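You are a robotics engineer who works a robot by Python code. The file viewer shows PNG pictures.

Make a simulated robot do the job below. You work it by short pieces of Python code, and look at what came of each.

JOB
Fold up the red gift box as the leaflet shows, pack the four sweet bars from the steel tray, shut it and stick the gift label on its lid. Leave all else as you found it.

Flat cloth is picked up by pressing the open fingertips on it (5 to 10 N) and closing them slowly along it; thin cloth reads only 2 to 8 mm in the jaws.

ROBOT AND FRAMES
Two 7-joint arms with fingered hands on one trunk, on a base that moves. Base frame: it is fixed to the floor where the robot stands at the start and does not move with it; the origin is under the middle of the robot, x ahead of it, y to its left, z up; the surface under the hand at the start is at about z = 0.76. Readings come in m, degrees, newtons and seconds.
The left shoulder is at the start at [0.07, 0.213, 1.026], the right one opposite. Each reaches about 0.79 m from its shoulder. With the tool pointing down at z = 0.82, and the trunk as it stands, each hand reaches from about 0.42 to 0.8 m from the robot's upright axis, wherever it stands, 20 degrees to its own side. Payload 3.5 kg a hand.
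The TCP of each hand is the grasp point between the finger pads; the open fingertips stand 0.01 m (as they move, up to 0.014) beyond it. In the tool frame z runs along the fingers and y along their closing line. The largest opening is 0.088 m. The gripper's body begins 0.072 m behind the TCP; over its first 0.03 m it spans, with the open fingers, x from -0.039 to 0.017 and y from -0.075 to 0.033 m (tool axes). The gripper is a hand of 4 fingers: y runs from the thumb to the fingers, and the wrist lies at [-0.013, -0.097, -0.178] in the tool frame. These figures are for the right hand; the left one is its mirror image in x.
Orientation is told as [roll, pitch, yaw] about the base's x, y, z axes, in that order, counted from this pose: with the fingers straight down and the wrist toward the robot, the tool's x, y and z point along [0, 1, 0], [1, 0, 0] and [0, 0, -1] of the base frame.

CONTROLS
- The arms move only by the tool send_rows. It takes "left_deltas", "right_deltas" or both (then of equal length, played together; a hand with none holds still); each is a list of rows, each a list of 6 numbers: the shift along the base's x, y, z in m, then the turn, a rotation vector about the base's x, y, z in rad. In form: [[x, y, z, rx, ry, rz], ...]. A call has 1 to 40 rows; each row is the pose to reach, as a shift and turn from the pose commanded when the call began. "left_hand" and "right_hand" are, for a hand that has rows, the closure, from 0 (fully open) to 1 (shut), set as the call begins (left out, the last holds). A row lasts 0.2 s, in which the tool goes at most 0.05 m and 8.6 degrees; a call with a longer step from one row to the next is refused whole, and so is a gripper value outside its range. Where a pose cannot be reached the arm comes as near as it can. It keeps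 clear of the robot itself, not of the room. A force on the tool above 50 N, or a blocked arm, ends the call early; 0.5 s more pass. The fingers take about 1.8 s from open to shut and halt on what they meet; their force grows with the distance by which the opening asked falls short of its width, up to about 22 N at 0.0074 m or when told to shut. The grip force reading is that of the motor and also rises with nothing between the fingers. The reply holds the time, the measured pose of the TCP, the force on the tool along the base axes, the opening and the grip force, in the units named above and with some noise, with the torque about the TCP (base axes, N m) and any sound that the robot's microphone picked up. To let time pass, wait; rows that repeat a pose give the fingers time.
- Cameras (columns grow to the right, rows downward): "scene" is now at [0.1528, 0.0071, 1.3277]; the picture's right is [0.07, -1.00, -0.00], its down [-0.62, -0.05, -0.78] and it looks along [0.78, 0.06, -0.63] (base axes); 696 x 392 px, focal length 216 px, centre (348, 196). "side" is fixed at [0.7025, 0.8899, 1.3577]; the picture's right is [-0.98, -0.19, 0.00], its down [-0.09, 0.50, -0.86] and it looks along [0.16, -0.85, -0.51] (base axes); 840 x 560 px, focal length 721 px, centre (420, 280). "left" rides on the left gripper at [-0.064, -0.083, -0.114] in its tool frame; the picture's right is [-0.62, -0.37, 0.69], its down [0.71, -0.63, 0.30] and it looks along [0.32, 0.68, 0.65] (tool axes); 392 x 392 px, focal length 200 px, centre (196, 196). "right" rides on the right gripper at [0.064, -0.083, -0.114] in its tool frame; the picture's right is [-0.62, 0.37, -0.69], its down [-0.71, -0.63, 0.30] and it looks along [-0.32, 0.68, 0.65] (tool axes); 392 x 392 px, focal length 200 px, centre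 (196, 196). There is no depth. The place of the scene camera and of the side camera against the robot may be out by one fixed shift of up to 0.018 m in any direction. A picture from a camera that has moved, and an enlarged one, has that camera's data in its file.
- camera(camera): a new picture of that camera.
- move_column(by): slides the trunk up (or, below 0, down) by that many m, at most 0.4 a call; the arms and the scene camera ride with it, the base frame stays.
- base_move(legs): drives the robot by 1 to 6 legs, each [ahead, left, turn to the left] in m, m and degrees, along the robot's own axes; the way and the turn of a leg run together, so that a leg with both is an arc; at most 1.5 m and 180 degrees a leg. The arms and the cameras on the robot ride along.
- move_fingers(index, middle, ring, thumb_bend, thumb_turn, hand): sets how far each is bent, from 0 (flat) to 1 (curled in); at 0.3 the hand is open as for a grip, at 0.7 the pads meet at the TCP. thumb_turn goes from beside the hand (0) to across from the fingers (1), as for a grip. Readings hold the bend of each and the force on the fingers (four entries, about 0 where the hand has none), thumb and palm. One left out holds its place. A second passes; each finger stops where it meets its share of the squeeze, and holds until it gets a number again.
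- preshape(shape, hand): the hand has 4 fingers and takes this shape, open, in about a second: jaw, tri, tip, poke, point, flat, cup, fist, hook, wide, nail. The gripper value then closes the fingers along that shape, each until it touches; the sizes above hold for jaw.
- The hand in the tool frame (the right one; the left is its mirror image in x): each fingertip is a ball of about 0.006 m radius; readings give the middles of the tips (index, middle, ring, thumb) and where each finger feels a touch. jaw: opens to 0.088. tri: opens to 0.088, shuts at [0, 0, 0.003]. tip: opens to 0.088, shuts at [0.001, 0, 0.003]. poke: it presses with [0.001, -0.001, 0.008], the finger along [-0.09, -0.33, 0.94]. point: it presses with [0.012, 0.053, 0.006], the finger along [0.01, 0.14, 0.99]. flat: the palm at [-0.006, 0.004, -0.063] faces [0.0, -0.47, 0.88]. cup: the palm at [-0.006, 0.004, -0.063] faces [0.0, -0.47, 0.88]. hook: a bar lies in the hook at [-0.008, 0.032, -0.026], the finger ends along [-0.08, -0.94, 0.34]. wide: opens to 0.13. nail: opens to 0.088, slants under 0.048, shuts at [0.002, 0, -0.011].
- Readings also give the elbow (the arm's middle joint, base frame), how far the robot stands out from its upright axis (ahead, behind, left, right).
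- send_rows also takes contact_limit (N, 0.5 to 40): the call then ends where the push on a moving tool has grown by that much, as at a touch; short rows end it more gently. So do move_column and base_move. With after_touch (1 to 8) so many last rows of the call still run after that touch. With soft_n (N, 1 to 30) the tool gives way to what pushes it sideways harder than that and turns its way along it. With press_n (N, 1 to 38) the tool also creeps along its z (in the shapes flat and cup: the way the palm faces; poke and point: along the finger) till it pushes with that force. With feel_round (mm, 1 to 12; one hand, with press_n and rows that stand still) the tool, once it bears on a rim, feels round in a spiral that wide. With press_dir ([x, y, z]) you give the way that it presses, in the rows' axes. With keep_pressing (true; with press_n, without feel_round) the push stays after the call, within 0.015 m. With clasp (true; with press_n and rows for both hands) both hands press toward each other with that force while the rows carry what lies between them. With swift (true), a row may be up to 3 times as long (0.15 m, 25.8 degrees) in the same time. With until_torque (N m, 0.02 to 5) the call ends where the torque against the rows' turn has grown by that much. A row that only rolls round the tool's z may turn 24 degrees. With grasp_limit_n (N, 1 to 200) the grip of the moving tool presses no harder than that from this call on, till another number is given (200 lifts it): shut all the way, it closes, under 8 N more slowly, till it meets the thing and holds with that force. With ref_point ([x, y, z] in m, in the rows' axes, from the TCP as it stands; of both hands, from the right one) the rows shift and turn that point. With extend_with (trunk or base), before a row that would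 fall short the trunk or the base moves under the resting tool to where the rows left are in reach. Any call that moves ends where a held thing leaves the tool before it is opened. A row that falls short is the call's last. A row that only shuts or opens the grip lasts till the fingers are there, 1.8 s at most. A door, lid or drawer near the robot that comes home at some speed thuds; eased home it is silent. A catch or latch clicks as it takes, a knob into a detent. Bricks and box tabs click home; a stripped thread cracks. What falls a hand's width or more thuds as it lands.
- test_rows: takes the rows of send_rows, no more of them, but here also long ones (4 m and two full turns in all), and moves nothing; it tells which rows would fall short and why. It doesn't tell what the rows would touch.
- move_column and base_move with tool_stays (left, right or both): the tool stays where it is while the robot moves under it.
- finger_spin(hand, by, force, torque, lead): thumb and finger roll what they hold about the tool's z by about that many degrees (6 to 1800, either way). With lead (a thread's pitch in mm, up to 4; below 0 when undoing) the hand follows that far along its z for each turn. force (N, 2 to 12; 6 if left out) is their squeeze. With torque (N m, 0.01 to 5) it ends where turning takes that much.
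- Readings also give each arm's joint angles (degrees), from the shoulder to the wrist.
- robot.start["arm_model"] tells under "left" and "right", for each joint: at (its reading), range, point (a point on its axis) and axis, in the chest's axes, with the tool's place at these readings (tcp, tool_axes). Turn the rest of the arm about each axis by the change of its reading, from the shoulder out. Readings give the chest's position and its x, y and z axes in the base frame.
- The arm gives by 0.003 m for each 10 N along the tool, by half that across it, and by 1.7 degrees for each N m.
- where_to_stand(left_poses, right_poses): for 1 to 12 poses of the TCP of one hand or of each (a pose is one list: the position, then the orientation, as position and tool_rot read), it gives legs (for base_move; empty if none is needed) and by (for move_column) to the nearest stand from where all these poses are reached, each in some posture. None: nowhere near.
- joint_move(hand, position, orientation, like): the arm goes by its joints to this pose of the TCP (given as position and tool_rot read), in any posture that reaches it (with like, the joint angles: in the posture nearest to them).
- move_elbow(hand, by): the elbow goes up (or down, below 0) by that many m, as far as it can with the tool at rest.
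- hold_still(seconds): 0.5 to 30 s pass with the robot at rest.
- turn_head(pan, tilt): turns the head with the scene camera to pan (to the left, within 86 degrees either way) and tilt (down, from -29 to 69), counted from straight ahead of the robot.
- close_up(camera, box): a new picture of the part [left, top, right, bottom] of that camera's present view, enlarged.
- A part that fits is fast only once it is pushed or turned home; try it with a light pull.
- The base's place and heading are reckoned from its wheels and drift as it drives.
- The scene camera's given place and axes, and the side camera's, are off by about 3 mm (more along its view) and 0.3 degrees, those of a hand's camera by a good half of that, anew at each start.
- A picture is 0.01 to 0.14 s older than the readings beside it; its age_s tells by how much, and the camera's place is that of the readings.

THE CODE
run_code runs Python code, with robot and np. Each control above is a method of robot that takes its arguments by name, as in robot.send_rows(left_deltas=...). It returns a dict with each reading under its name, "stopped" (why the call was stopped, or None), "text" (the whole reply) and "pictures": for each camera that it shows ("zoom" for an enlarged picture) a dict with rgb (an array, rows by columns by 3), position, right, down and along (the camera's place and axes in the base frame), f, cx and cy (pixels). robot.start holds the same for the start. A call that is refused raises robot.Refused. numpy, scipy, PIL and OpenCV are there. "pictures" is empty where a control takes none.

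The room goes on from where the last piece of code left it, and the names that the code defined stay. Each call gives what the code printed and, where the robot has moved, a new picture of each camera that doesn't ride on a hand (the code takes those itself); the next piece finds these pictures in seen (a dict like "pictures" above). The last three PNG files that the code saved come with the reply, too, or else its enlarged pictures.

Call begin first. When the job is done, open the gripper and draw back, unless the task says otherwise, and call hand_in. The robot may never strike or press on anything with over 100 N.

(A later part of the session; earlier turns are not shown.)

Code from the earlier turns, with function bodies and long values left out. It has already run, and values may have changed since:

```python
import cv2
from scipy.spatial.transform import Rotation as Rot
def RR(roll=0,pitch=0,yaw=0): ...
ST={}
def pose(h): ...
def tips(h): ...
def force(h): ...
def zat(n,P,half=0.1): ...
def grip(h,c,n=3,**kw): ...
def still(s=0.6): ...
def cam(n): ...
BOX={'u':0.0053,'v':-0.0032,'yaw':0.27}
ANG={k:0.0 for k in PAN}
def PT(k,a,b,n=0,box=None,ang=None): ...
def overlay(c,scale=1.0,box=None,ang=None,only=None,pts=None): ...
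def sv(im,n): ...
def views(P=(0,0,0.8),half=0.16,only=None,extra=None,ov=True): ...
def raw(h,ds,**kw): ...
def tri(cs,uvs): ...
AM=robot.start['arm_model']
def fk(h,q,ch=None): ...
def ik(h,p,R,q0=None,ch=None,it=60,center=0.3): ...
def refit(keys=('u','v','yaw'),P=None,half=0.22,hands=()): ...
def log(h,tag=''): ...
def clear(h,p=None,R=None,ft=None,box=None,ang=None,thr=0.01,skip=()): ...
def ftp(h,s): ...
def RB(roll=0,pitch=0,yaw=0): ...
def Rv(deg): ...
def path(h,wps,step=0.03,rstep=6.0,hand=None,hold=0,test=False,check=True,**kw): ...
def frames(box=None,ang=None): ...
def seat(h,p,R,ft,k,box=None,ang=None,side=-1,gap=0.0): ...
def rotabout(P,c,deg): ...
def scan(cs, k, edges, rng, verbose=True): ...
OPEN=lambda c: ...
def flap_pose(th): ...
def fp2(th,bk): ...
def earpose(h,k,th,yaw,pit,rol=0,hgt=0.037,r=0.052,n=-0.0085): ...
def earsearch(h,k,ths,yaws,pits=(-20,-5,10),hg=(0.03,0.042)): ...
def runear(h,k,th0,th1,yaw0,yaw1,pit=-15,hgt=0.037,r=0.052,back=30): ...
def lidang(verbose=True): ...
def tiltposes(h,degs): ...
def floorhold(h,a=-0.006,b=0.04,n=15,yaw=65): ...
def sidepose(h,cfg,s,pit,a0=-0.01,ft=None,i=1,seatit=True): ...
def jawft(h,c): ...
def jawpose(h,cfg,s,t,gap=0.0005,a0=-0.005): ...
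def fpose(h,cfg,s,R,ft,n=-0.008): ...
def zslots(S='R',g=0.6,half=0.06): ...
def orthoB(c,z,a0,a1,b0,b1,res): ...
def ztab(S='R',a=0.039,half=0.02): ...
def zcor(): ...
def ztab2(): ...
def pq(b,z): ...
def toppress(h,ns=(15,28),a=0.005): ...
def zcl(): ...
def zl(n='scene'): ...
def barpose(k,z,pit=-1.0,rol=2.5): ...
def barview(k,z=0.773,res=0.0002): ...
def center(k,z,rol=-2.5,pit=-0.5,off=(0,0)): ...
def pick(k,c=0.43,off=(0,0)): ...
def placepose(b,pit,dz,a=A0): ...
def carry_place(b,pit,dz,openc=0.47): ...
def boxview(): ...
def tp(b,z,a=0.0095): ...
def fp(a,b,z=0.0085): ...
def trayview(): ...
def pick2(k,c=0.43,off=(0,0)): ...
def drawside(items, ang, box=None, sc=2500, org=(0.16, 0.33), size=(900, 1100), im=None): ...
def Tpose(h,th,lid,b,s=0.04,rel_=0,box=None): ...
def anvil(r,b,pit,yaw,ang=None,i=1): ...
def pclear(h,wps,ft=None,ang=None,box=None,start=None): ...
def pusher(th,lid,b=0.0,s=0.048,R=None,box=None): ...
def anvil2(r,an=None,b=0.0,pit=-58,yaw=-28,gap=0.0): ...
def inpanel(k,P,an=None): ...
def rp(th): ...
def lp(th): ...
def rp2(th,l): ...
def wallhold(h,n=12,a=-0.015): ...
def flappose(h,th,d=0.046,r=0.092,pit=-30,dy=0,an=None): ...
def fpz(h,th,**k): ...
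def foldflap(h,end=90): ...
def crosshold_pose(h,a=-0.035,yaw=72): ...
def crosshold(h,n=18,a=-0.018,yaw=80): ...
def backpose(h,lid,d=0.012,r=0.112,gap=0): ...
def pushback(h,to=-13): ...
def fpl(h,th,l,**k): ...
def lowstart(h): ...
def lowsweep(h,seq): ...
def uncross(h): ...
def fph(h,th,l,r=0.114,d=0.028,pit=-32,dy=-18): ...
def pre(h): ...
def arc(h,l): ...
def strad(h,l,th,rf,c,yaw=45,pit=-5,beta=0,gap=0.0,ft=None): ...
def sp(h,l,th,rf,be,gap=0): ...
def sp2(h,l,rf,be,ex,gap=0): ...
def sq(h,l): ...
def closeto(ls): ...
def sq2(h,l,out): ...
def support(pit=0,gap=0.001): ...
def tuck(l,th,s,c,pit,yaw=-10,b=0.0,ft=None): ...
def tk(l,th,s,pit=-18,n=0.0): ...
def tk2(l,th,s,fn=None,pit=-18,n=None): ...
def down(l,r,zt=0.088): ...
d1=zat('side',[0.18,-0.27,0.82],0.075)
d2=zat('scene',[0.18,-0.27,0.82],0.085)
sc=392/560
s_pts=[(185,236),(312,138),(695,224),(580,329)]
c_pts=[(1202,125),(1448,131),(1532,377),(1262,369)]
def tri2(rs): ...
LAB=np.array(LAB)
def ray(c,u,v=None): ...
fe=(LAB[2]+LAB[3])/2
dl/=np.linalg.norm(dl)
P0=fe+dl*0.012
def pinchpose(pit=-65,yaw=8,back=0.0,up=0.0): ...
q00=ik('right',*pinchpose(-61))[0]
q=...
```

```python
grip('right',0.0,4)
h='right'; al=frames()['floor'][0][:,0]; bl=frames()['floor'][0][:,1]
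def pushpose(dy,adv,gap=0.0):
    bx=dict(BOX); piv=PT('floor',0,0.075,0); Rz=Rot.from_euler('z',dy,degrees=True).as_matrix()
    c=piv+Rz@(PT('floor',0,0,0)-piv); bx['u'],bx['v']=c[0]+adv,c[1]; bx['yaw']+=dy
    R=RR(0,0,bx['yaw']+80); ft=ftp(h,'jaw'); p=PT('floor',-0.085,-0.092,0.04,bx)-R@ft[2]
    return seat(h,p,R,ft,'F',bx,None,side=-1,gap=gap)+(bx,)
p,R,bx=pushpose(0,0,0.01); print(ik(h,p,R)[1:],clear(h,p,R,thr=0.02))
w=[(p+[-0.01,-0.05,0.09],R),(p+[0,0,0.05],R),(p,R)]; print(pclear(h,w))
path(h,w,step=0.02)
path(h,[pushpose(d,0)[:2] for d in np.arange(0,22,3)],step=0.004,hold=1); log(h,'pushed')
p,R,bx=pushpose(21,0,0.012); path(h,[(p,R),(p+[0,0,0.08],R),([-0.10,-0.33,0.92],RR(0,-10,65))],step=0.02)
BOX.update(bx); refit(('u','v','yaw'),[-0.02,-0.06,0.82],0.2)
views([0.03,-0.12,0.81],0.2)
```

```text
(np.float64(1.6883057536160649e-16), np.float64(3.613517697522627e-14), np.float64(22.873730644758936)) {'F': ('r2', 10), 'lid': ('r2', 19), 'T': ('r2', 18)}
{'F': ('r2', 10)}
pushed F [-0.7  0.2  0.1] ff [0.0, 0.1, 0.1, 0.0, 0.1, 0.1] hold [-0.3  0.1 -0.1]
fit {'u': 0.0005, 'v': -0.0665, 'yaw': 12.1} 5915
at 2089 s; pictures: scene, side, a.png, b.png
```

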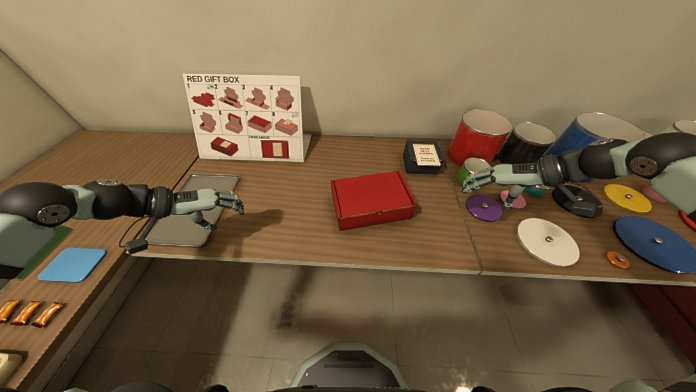

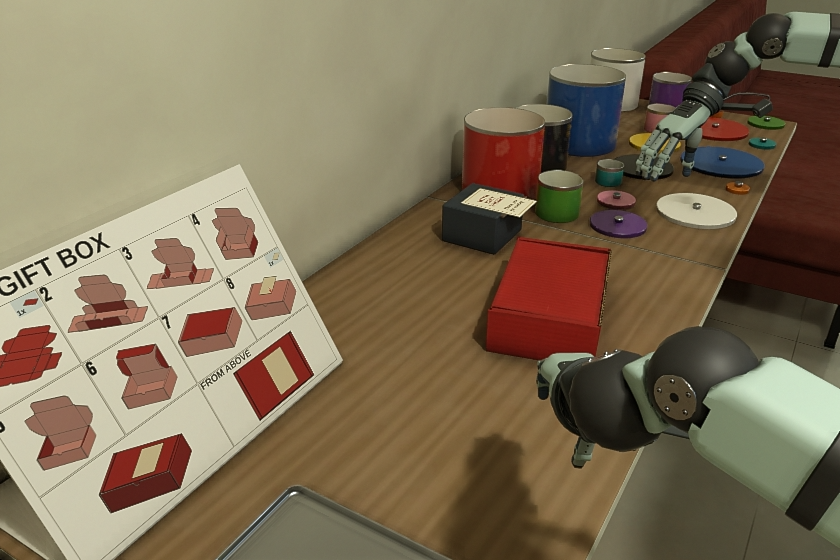

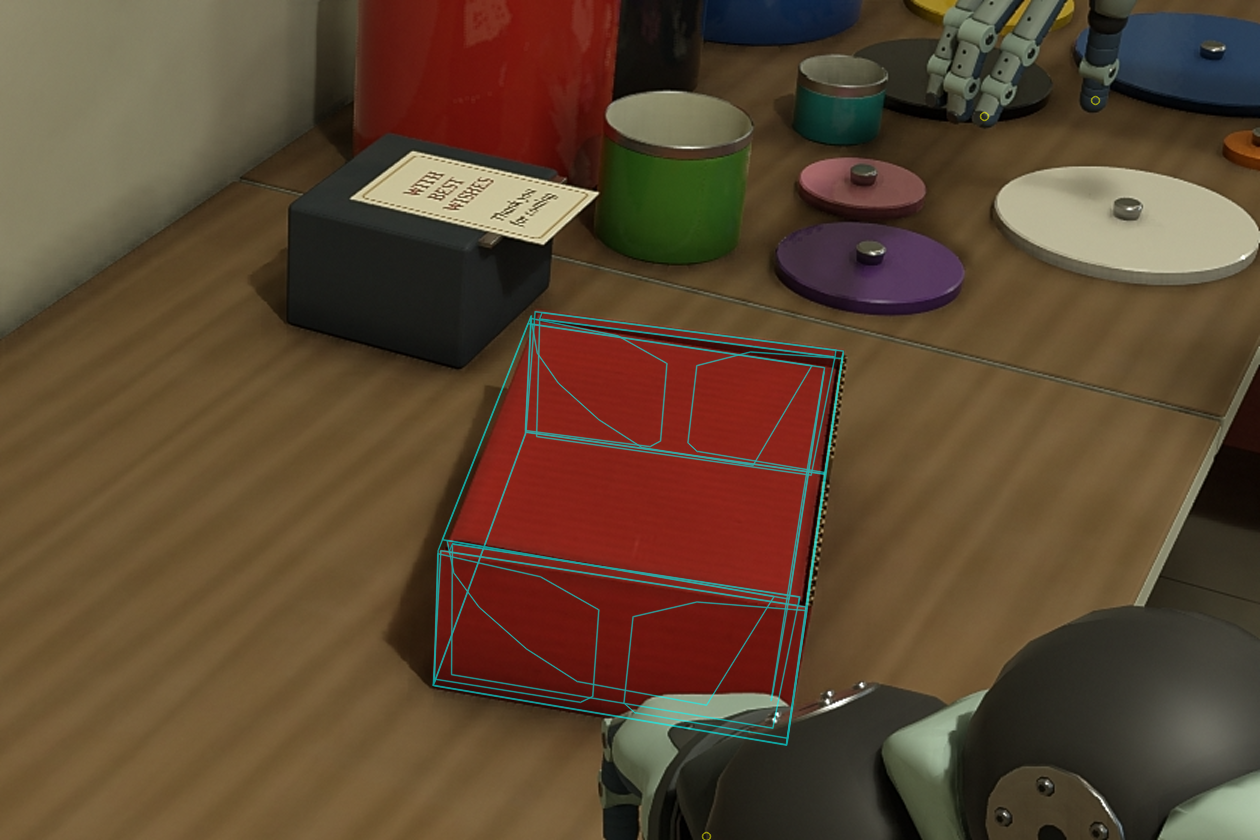

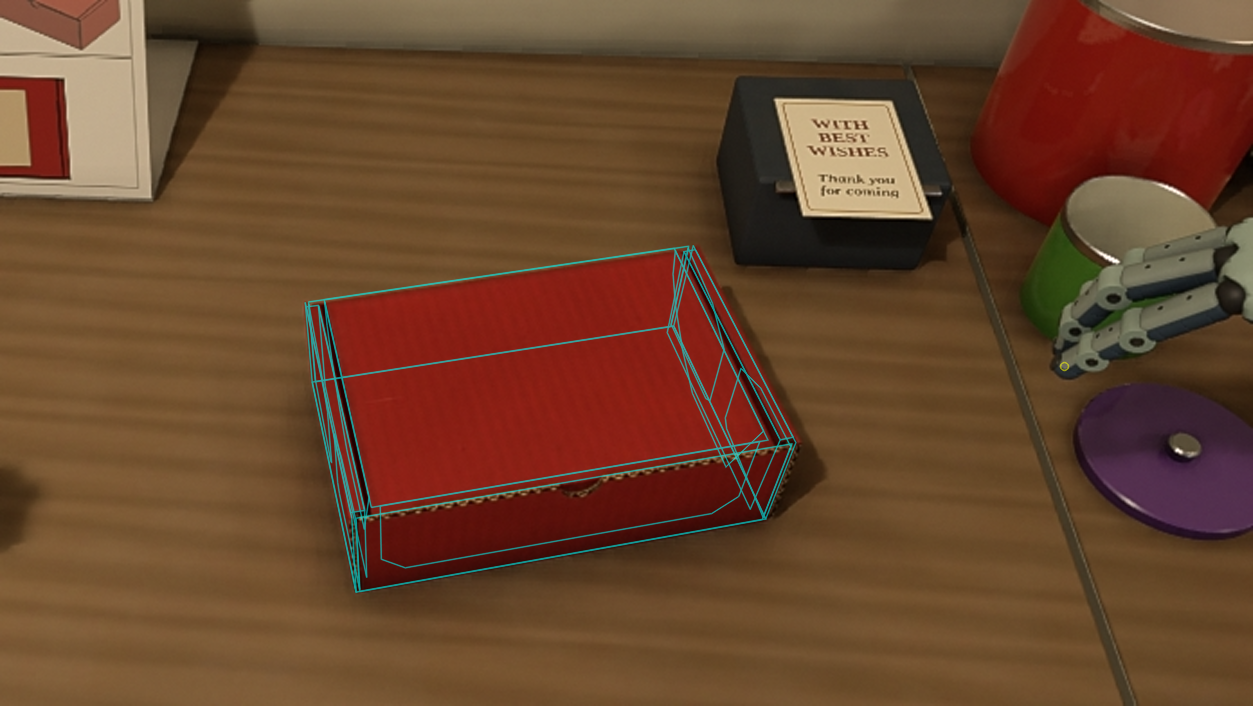

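```python
h='right'
def armz(h):
    pts=fk(h,np.array(ST[h+'_joint angles']),None)[2]; return pts[3:7].round(3).tolist()
YW=10; PIT=-61
w=[([0.0,-0.31,0.94],RR(0,-35,30)),pinchpose(-55,YW,0.04,0.07),pinchpose(PIT,YW,0.035,0.03)]
print(pclear(h,w+[pinchpose(PIT,YW,0.03,0),pinchpose(PIT,YW)],jawft(h,0.65)))
path(h,w,step=0.02,hand=0.65,hold=2); print(armz(h))
if np.array(armz(h))[1,2]>0.848:
    path(h,[pinchpose(PIT,YW,0.03,0.0)],step=0.006,hold=2); print(armz(h))
print(tips(h).round(4).tolist())
c=zat('side',[0.04,-0.29,0.81],0.16); sv(overlay(c,1.5,only=[],pts=tips(h)),'a.png')
c=zat('scene',[0.11,-0.28,0.83],0.08); sv(overlay(c,1.5,only=[],pts=tips(h)),'b.png')
sv(overlay(cam('right'),2.2,only=[],pts=np.vstack([tips(h),LAB])),'c.png')
```

```text
{}
[[-0.306, -0.429, 1.017], [-0.164, -0.36, 0.859], [-0.108, -0.316, 0.869], [-0.054, -0.307, 0.877]]
[[-0.294, -0.416, 0.997], [-0.156, -0.362, 0.83], [-0.098, -0.319, 0.839], [-0.045, -0.31, 0.847]]
[[0.1141, -0.2677, 0.8526], [0.1159, -0.281, 0.8529], [0.115, -0.2949, 0.8546], [0.0936, -0.2747, 0.8154]]
at 2095 s; pictures: scene, side, a.png, b.png, c.png
```

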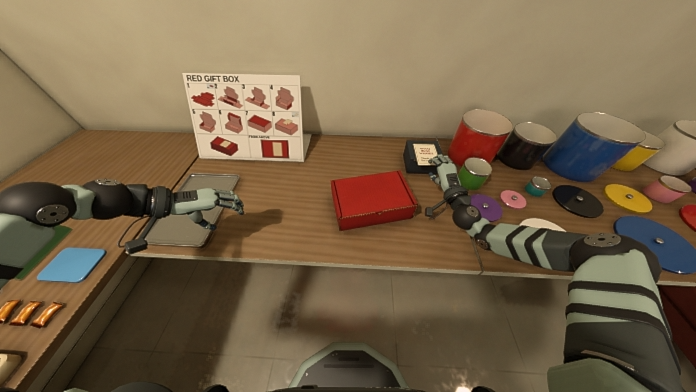

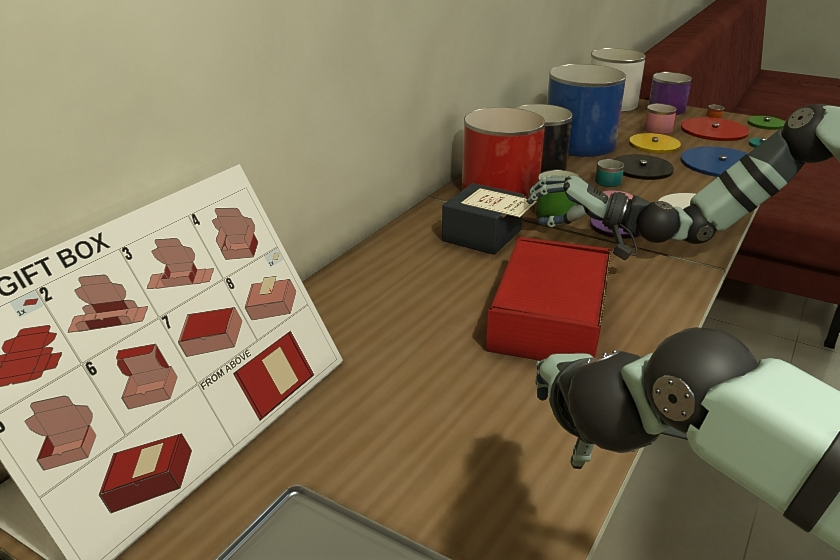

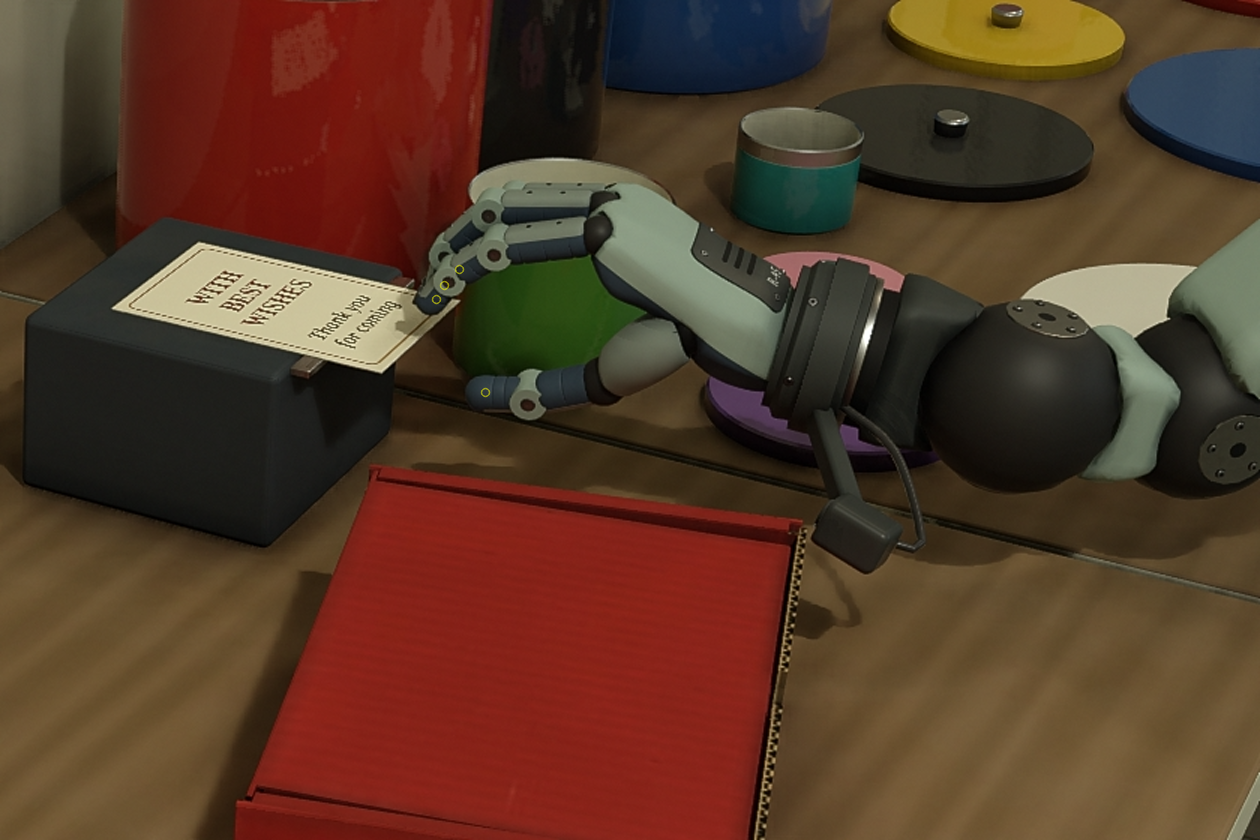

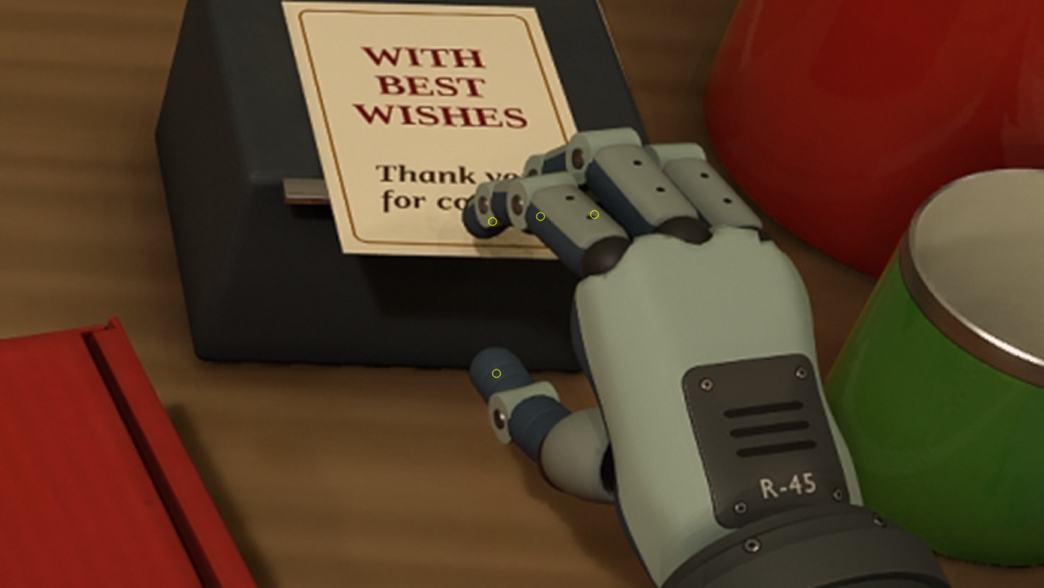

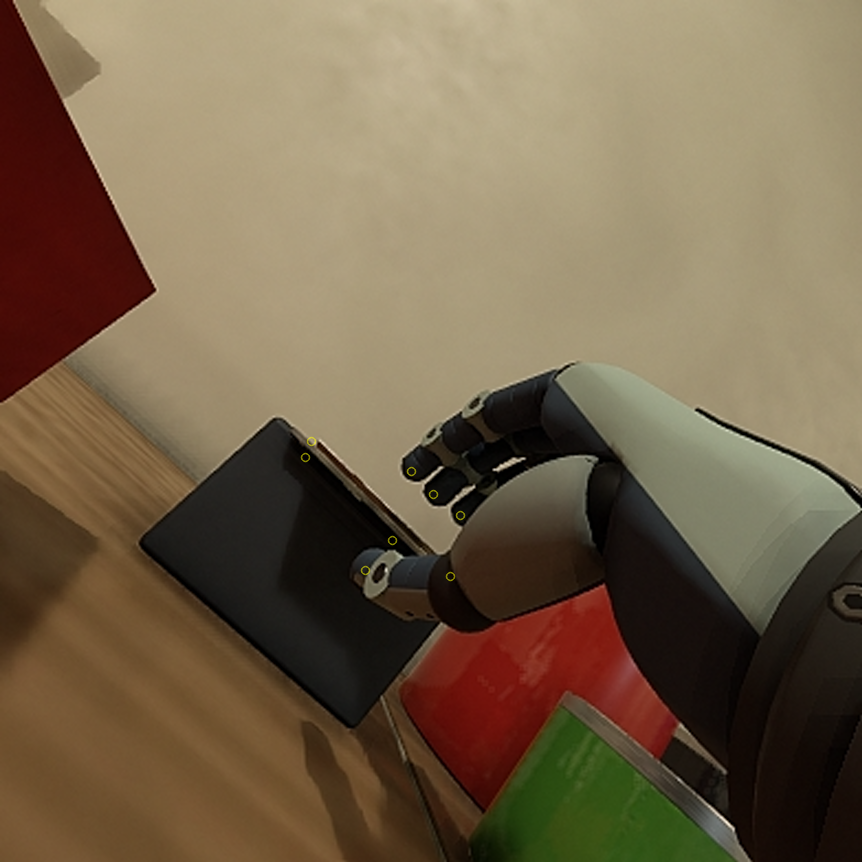

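```python
PIT=-65; P0=fe+dl*0.0125
path(h,[pinchpose(PIT,YW,0.02,0.0)],step=0.004,rstep=2,hold=1); print(armz(h))
path(h,[pinchpose(PIT,YW,0.0,0.0)],step=0.003,hold=2,contact_limit=3); log(h,'in')
grip(h,0.88,4); print(tips(h).round(4).tolist(),ST['right_finger forces'],armz(h))
def labviews(P,half=0.07,pts=None):
    pts=tips('right') if pts is None else pts
    c=zat('side',P,half); sv(overlay(c,1.3,only=[],pts=pts),'a.png')
    c2=zat('scene',P,half); sv(overlay(c2,1.5,only=[],pts=pts),'b.png')
    sv(overlay(cam('right'),2.2,only=[],pts=pts),'c.png'); return c,c2
labviews([0.15,-0.275,0.835]);
```

```text
[[-0.287, -0.404, 0.982], [-0.147, -0.361, 0.813], [-0.09, -0.319, 0.826], [-0.037, -0.31, 0.837]]
in F [-0.4 -0.2 -0.5] ff [0.1, 0.0, 0.0, 0.0, 0.0, 0.0] hold [0.  0.2 0.3]
[[0.1362, -0.2669, 0.8431], [0.139, -0.2801, 0.8432], [0.1388, -0.2944, 0.8435], [0.1274, -0.2737, 0.8237]] [0.0, 0.0, 0.1, 0.0, 0.0, 0.0] [[-0.277, -0.391, 0.975], [-0.128, -0.36, 0.812], [-0.069, -0.318, 0.823], [-0.017, -0.309, 0.835]]
at 2100 s; pictures: scene, side, a.png, b.png, c.png
```

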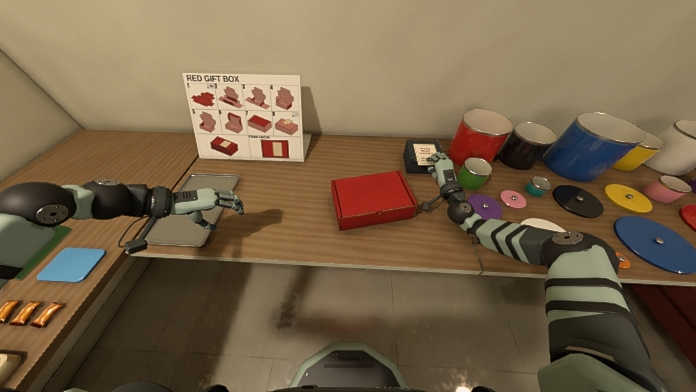

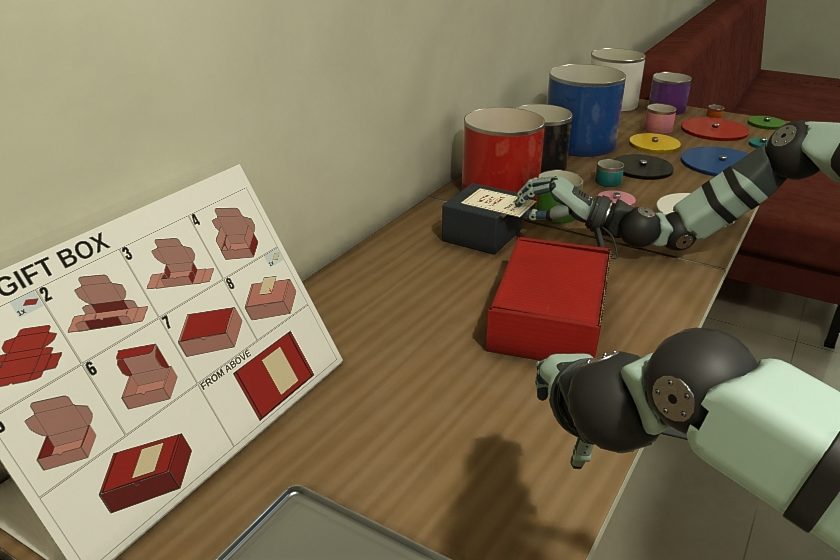

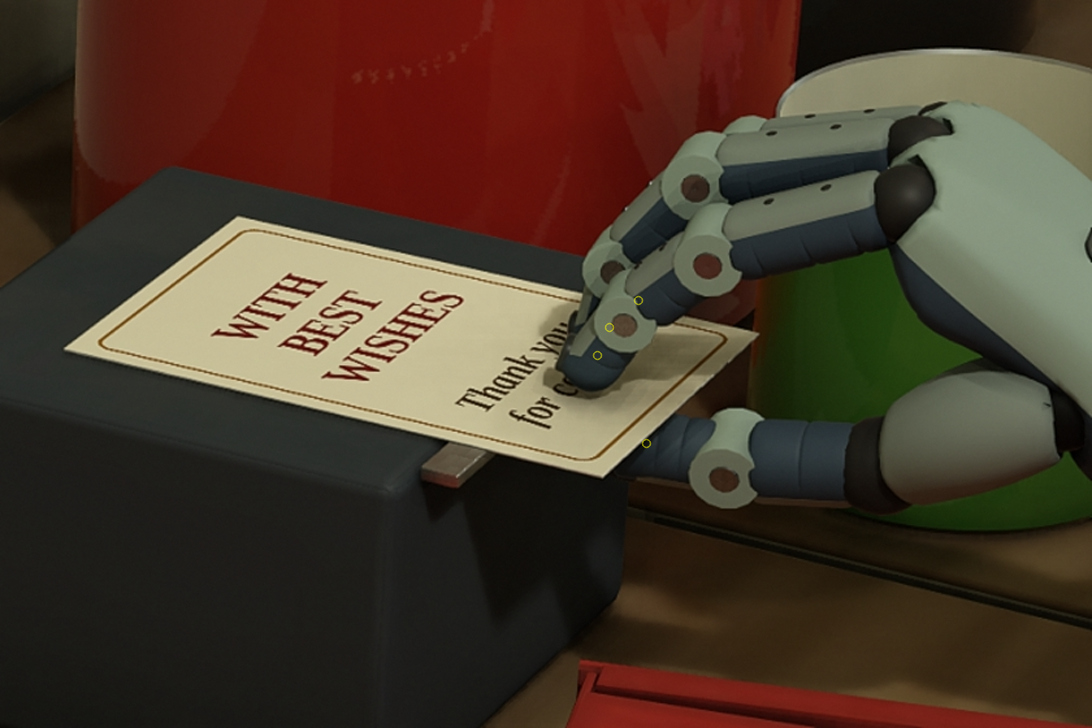

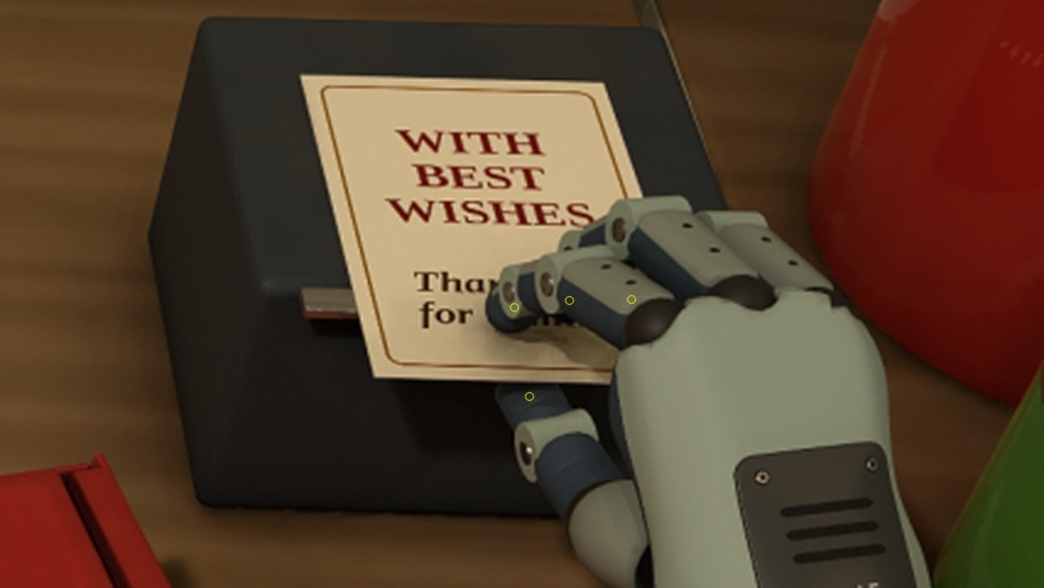

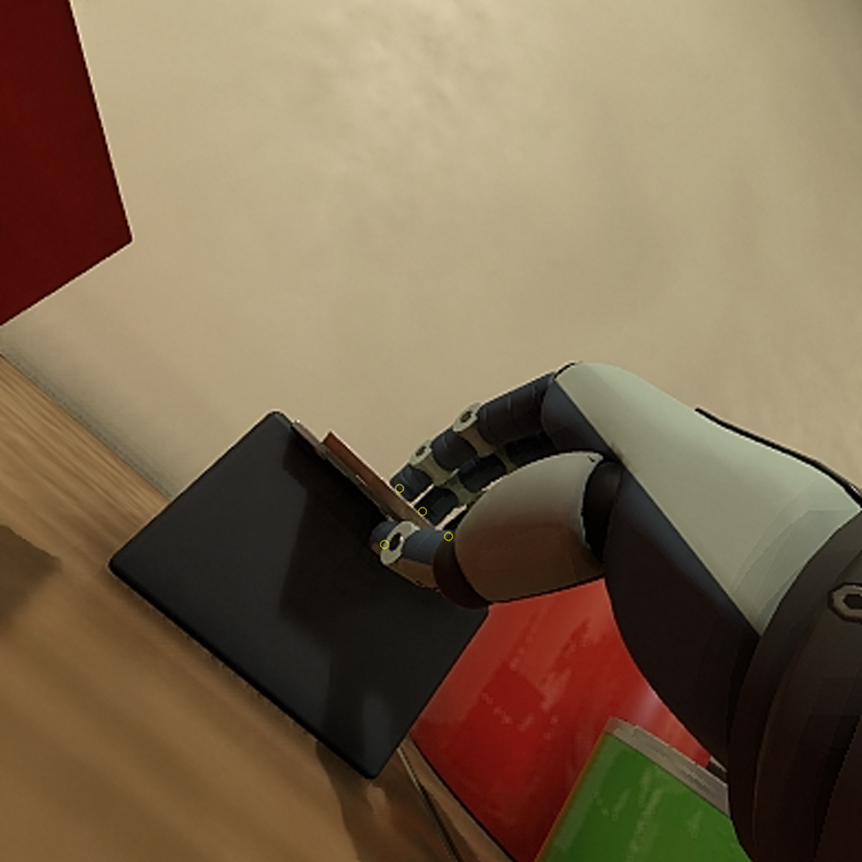

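```python
raw(h,[[0,0,0.002]]*2)
grip(h,1.0,6,grasp_limit_n=8); still(0.6)
print(tips(h).round(4).tolist(),ST['right_finger forces'],ST['right_gripper_width'],force(h).round(1))
labviews([0.15,-0.275,0.835]);
```

```text
[[0.1344, -0.2655, 0.8384], [0.1356, -0.2815, 0.8403], [0.1355, -0.2955, 0.8389], [0.1286, -0.2732, 0.8298]] [4.5, 1.7, 4.1, 0.0, 7.9, 0.0] 0.0 [ 2.  -0.2  2.3]
at 2102 s; pictures: scene, side, a.png, b.png, c.png
```

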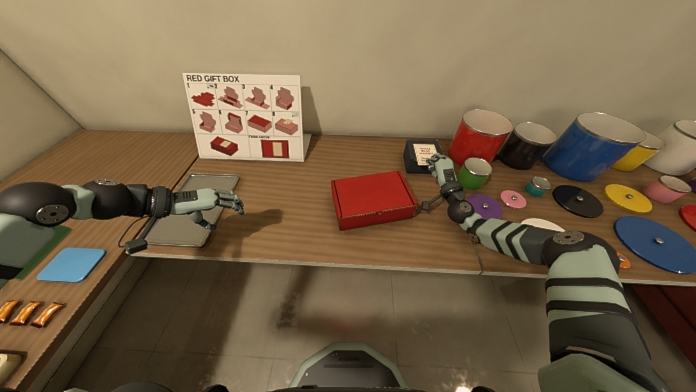

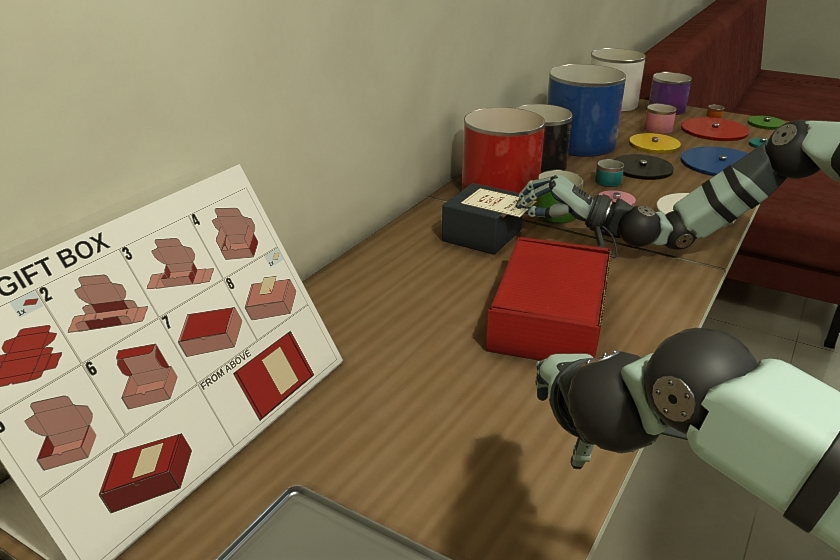

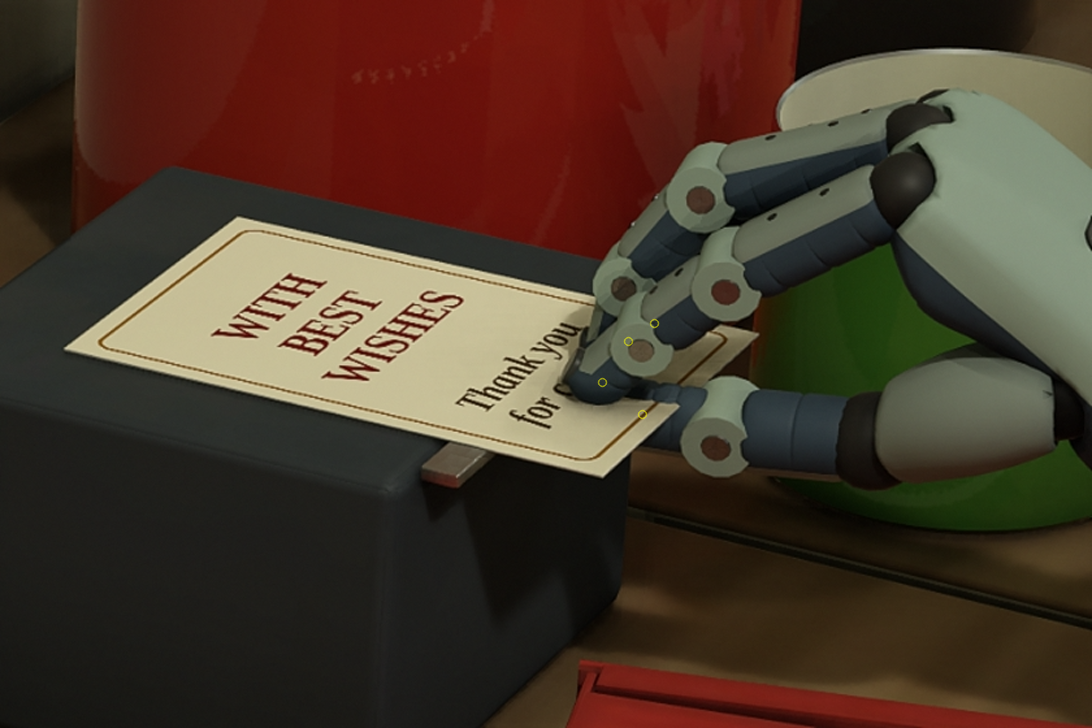

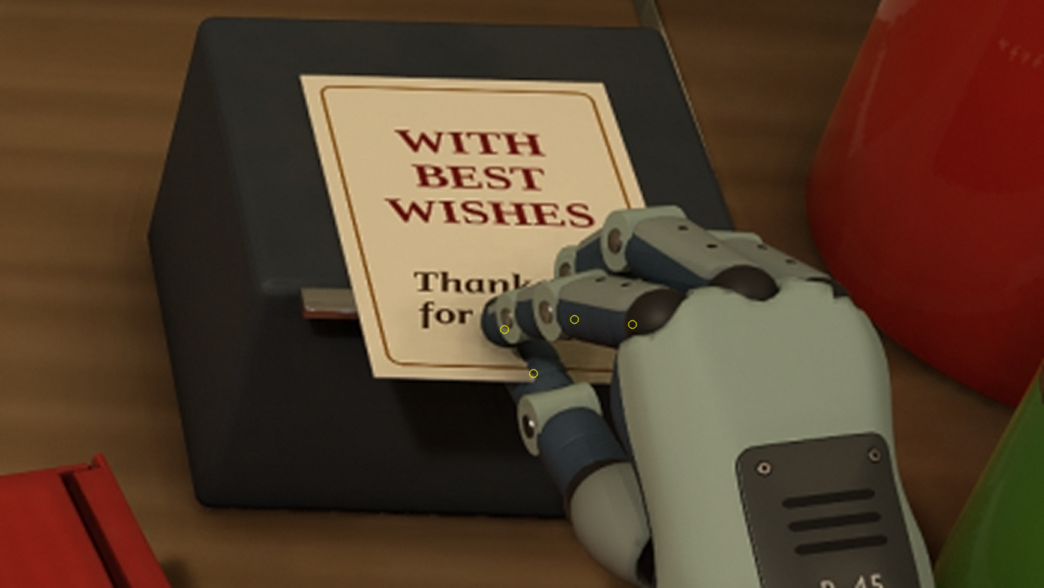

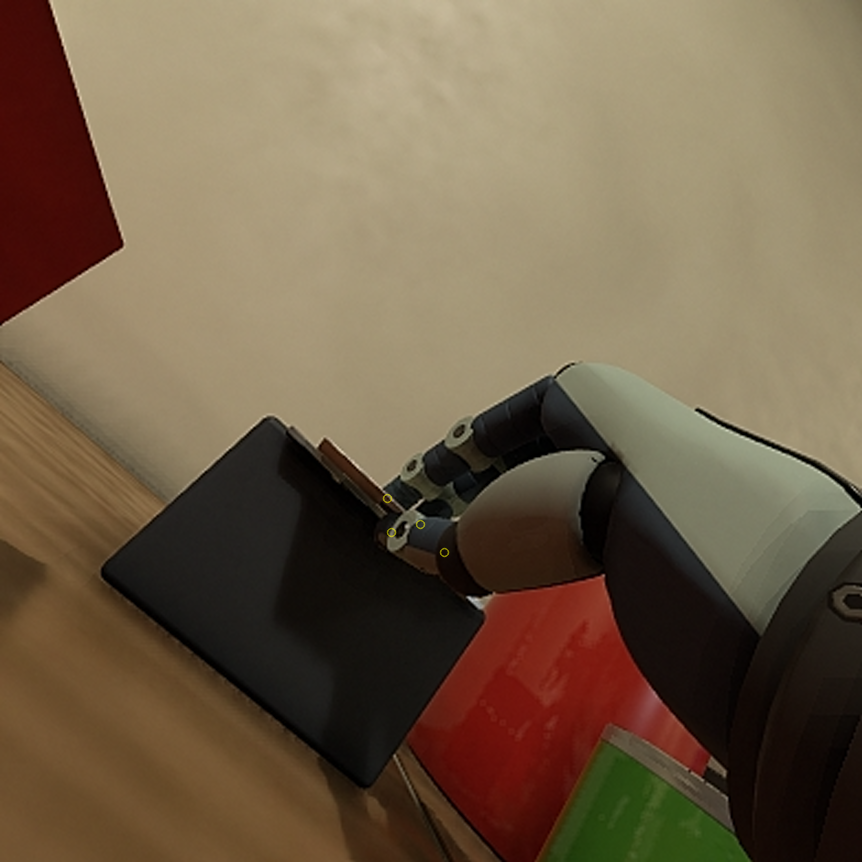

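```python
for i in range(8):
    r=raw(h,[[-0.0012,0,0.0015],[-0.0024,0,0.003],[-0.0024,0,0.003]])
    print(i,force(h).round(1),ST['right_finger forces'],r['stopped'])
    if np.linalg.norm(force(h))>9 or r['stopped']: break
labviews([0.15,-0.275,0.845],0.08);
```

```text
0 [-0.4  0.2  0.8] [4.2, 1.2, 2.6, 0.0, 7.1, 0.0] None
1 [-0.  -0.9  0.2] [4.5, 1.2, 2.4, 0.0, 7.2, 0.0] None
2 [ 0.2 -0.   1.1] [4.2, 1.0, 2.1, 0.1, 6.8, 0.0] None
3 [-0.3  0.4  0.4] [4.4, 0.8, 1.6, 0.0, 6.5, 0.0] None
4 [0.  0.9 1.1] [4.4, 0.7, 1.5, 0.0, 6.5, 0.1] None
5 [-0.2  0.3  0.6] [4.5, 0.4, 1.7, 0.1, 6.3, 0.1] None
6 [ 0.2 -0.2 -0.5] [4.8, 0.8, 1.4, 0.1, 6.8, 0.1] None
7 [ 0.5 -0.   1.3] [4.8, 0.7, 1.3, 0.0, 6.6, 0.1] None
at 2108 s; pictures: scene, side, a.png, b.png, c.png
```

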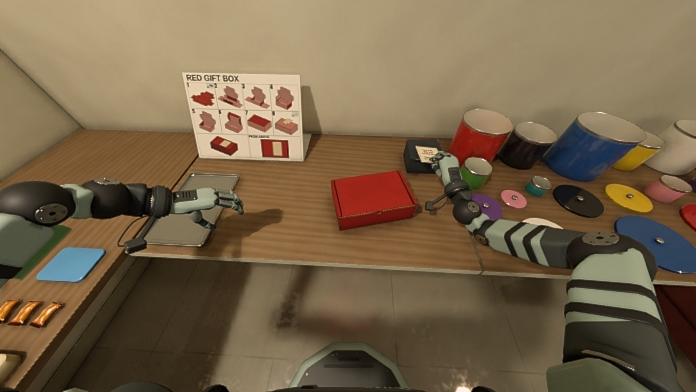

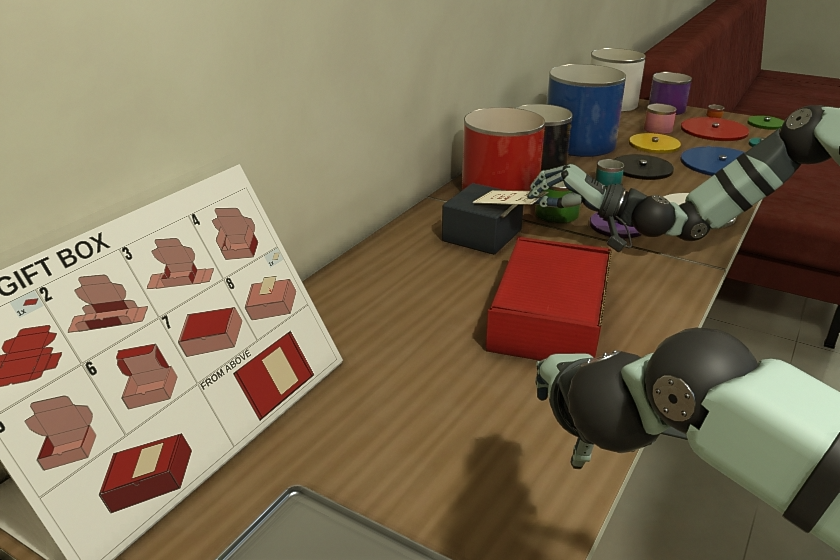

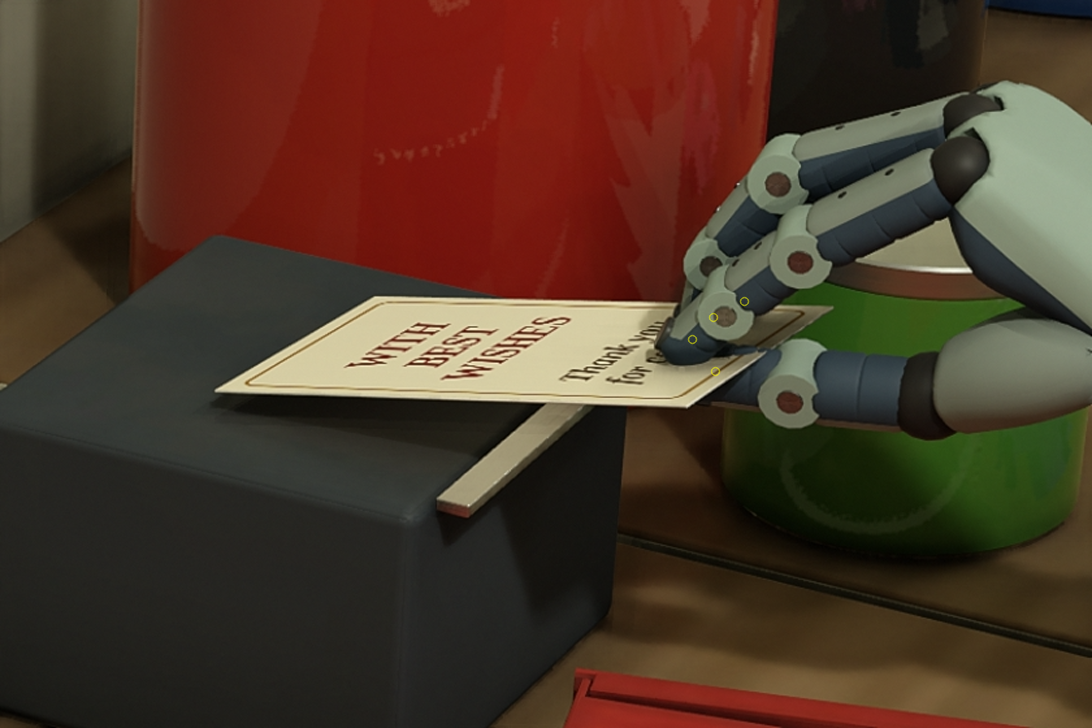

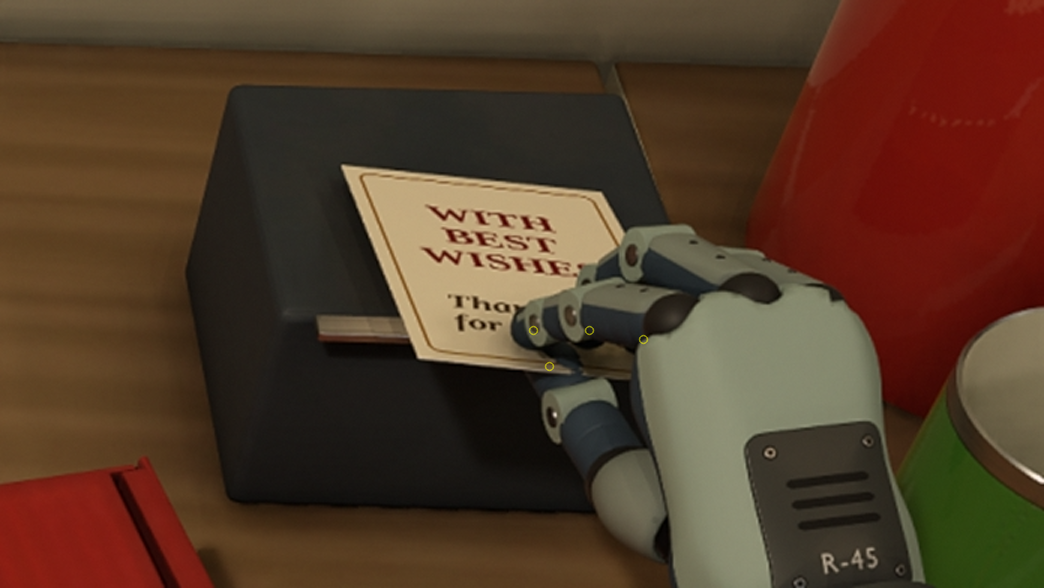

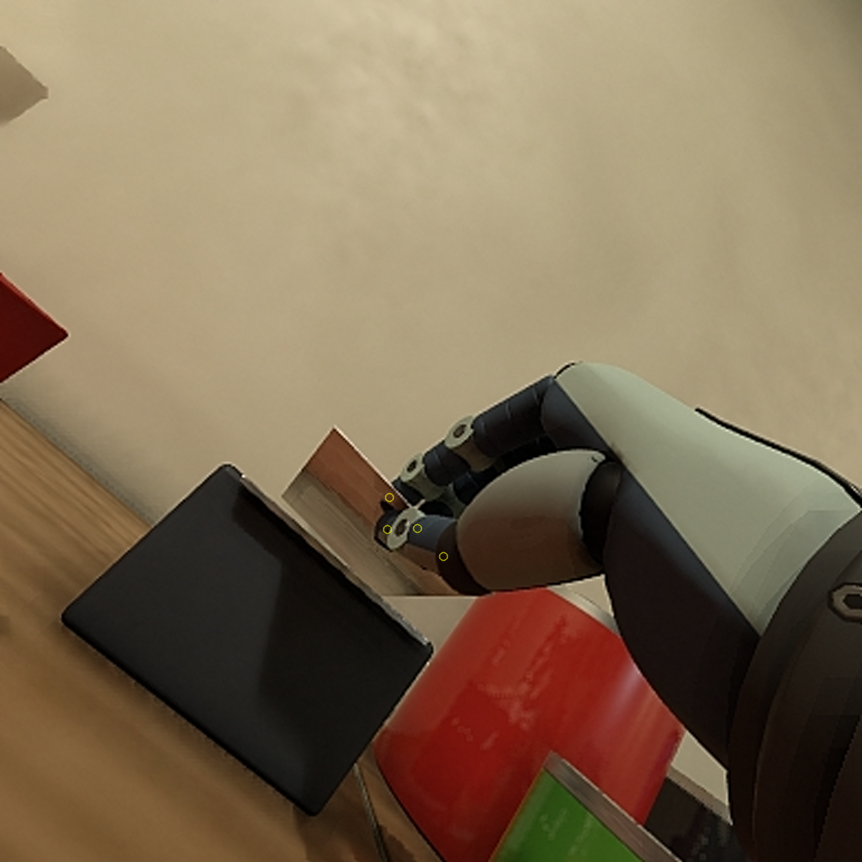

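```python
p,R=pose(h)
path(h,[(p+[-0.015,0,0.03],RR(0,-72,YW)),(p+[-0.035,0,0.06],RR(0,-78,YW))],step=0.004,rstep=1.5,hold=2)
print(ST['right_finger forces'],armz(h)); print(np.array(ST['right_fingertips']).round(4).tolist())
p,R=pose(h); cs=labviews(p+[0.04,0,-0.01],0.08)
```

```text
[4.7, 0.9, 1.3, 0.1, 6.8, 0.1] [[-0.307, -0.427, 0.992], [-0.17, -0.355, 0.831], [-0.118, -0.318, 0.866], [-0.069, -0.309, 0.889]]
[[0.0062, 0.0044, 0.0032], [-0.009, 0.0029, 0.002], [-0.0225, 0.0, -0.0013], [0.0001, -0.005, 0.002]]
at 2113 s; pictures: scene, side, a.png, b.png, c.png
```

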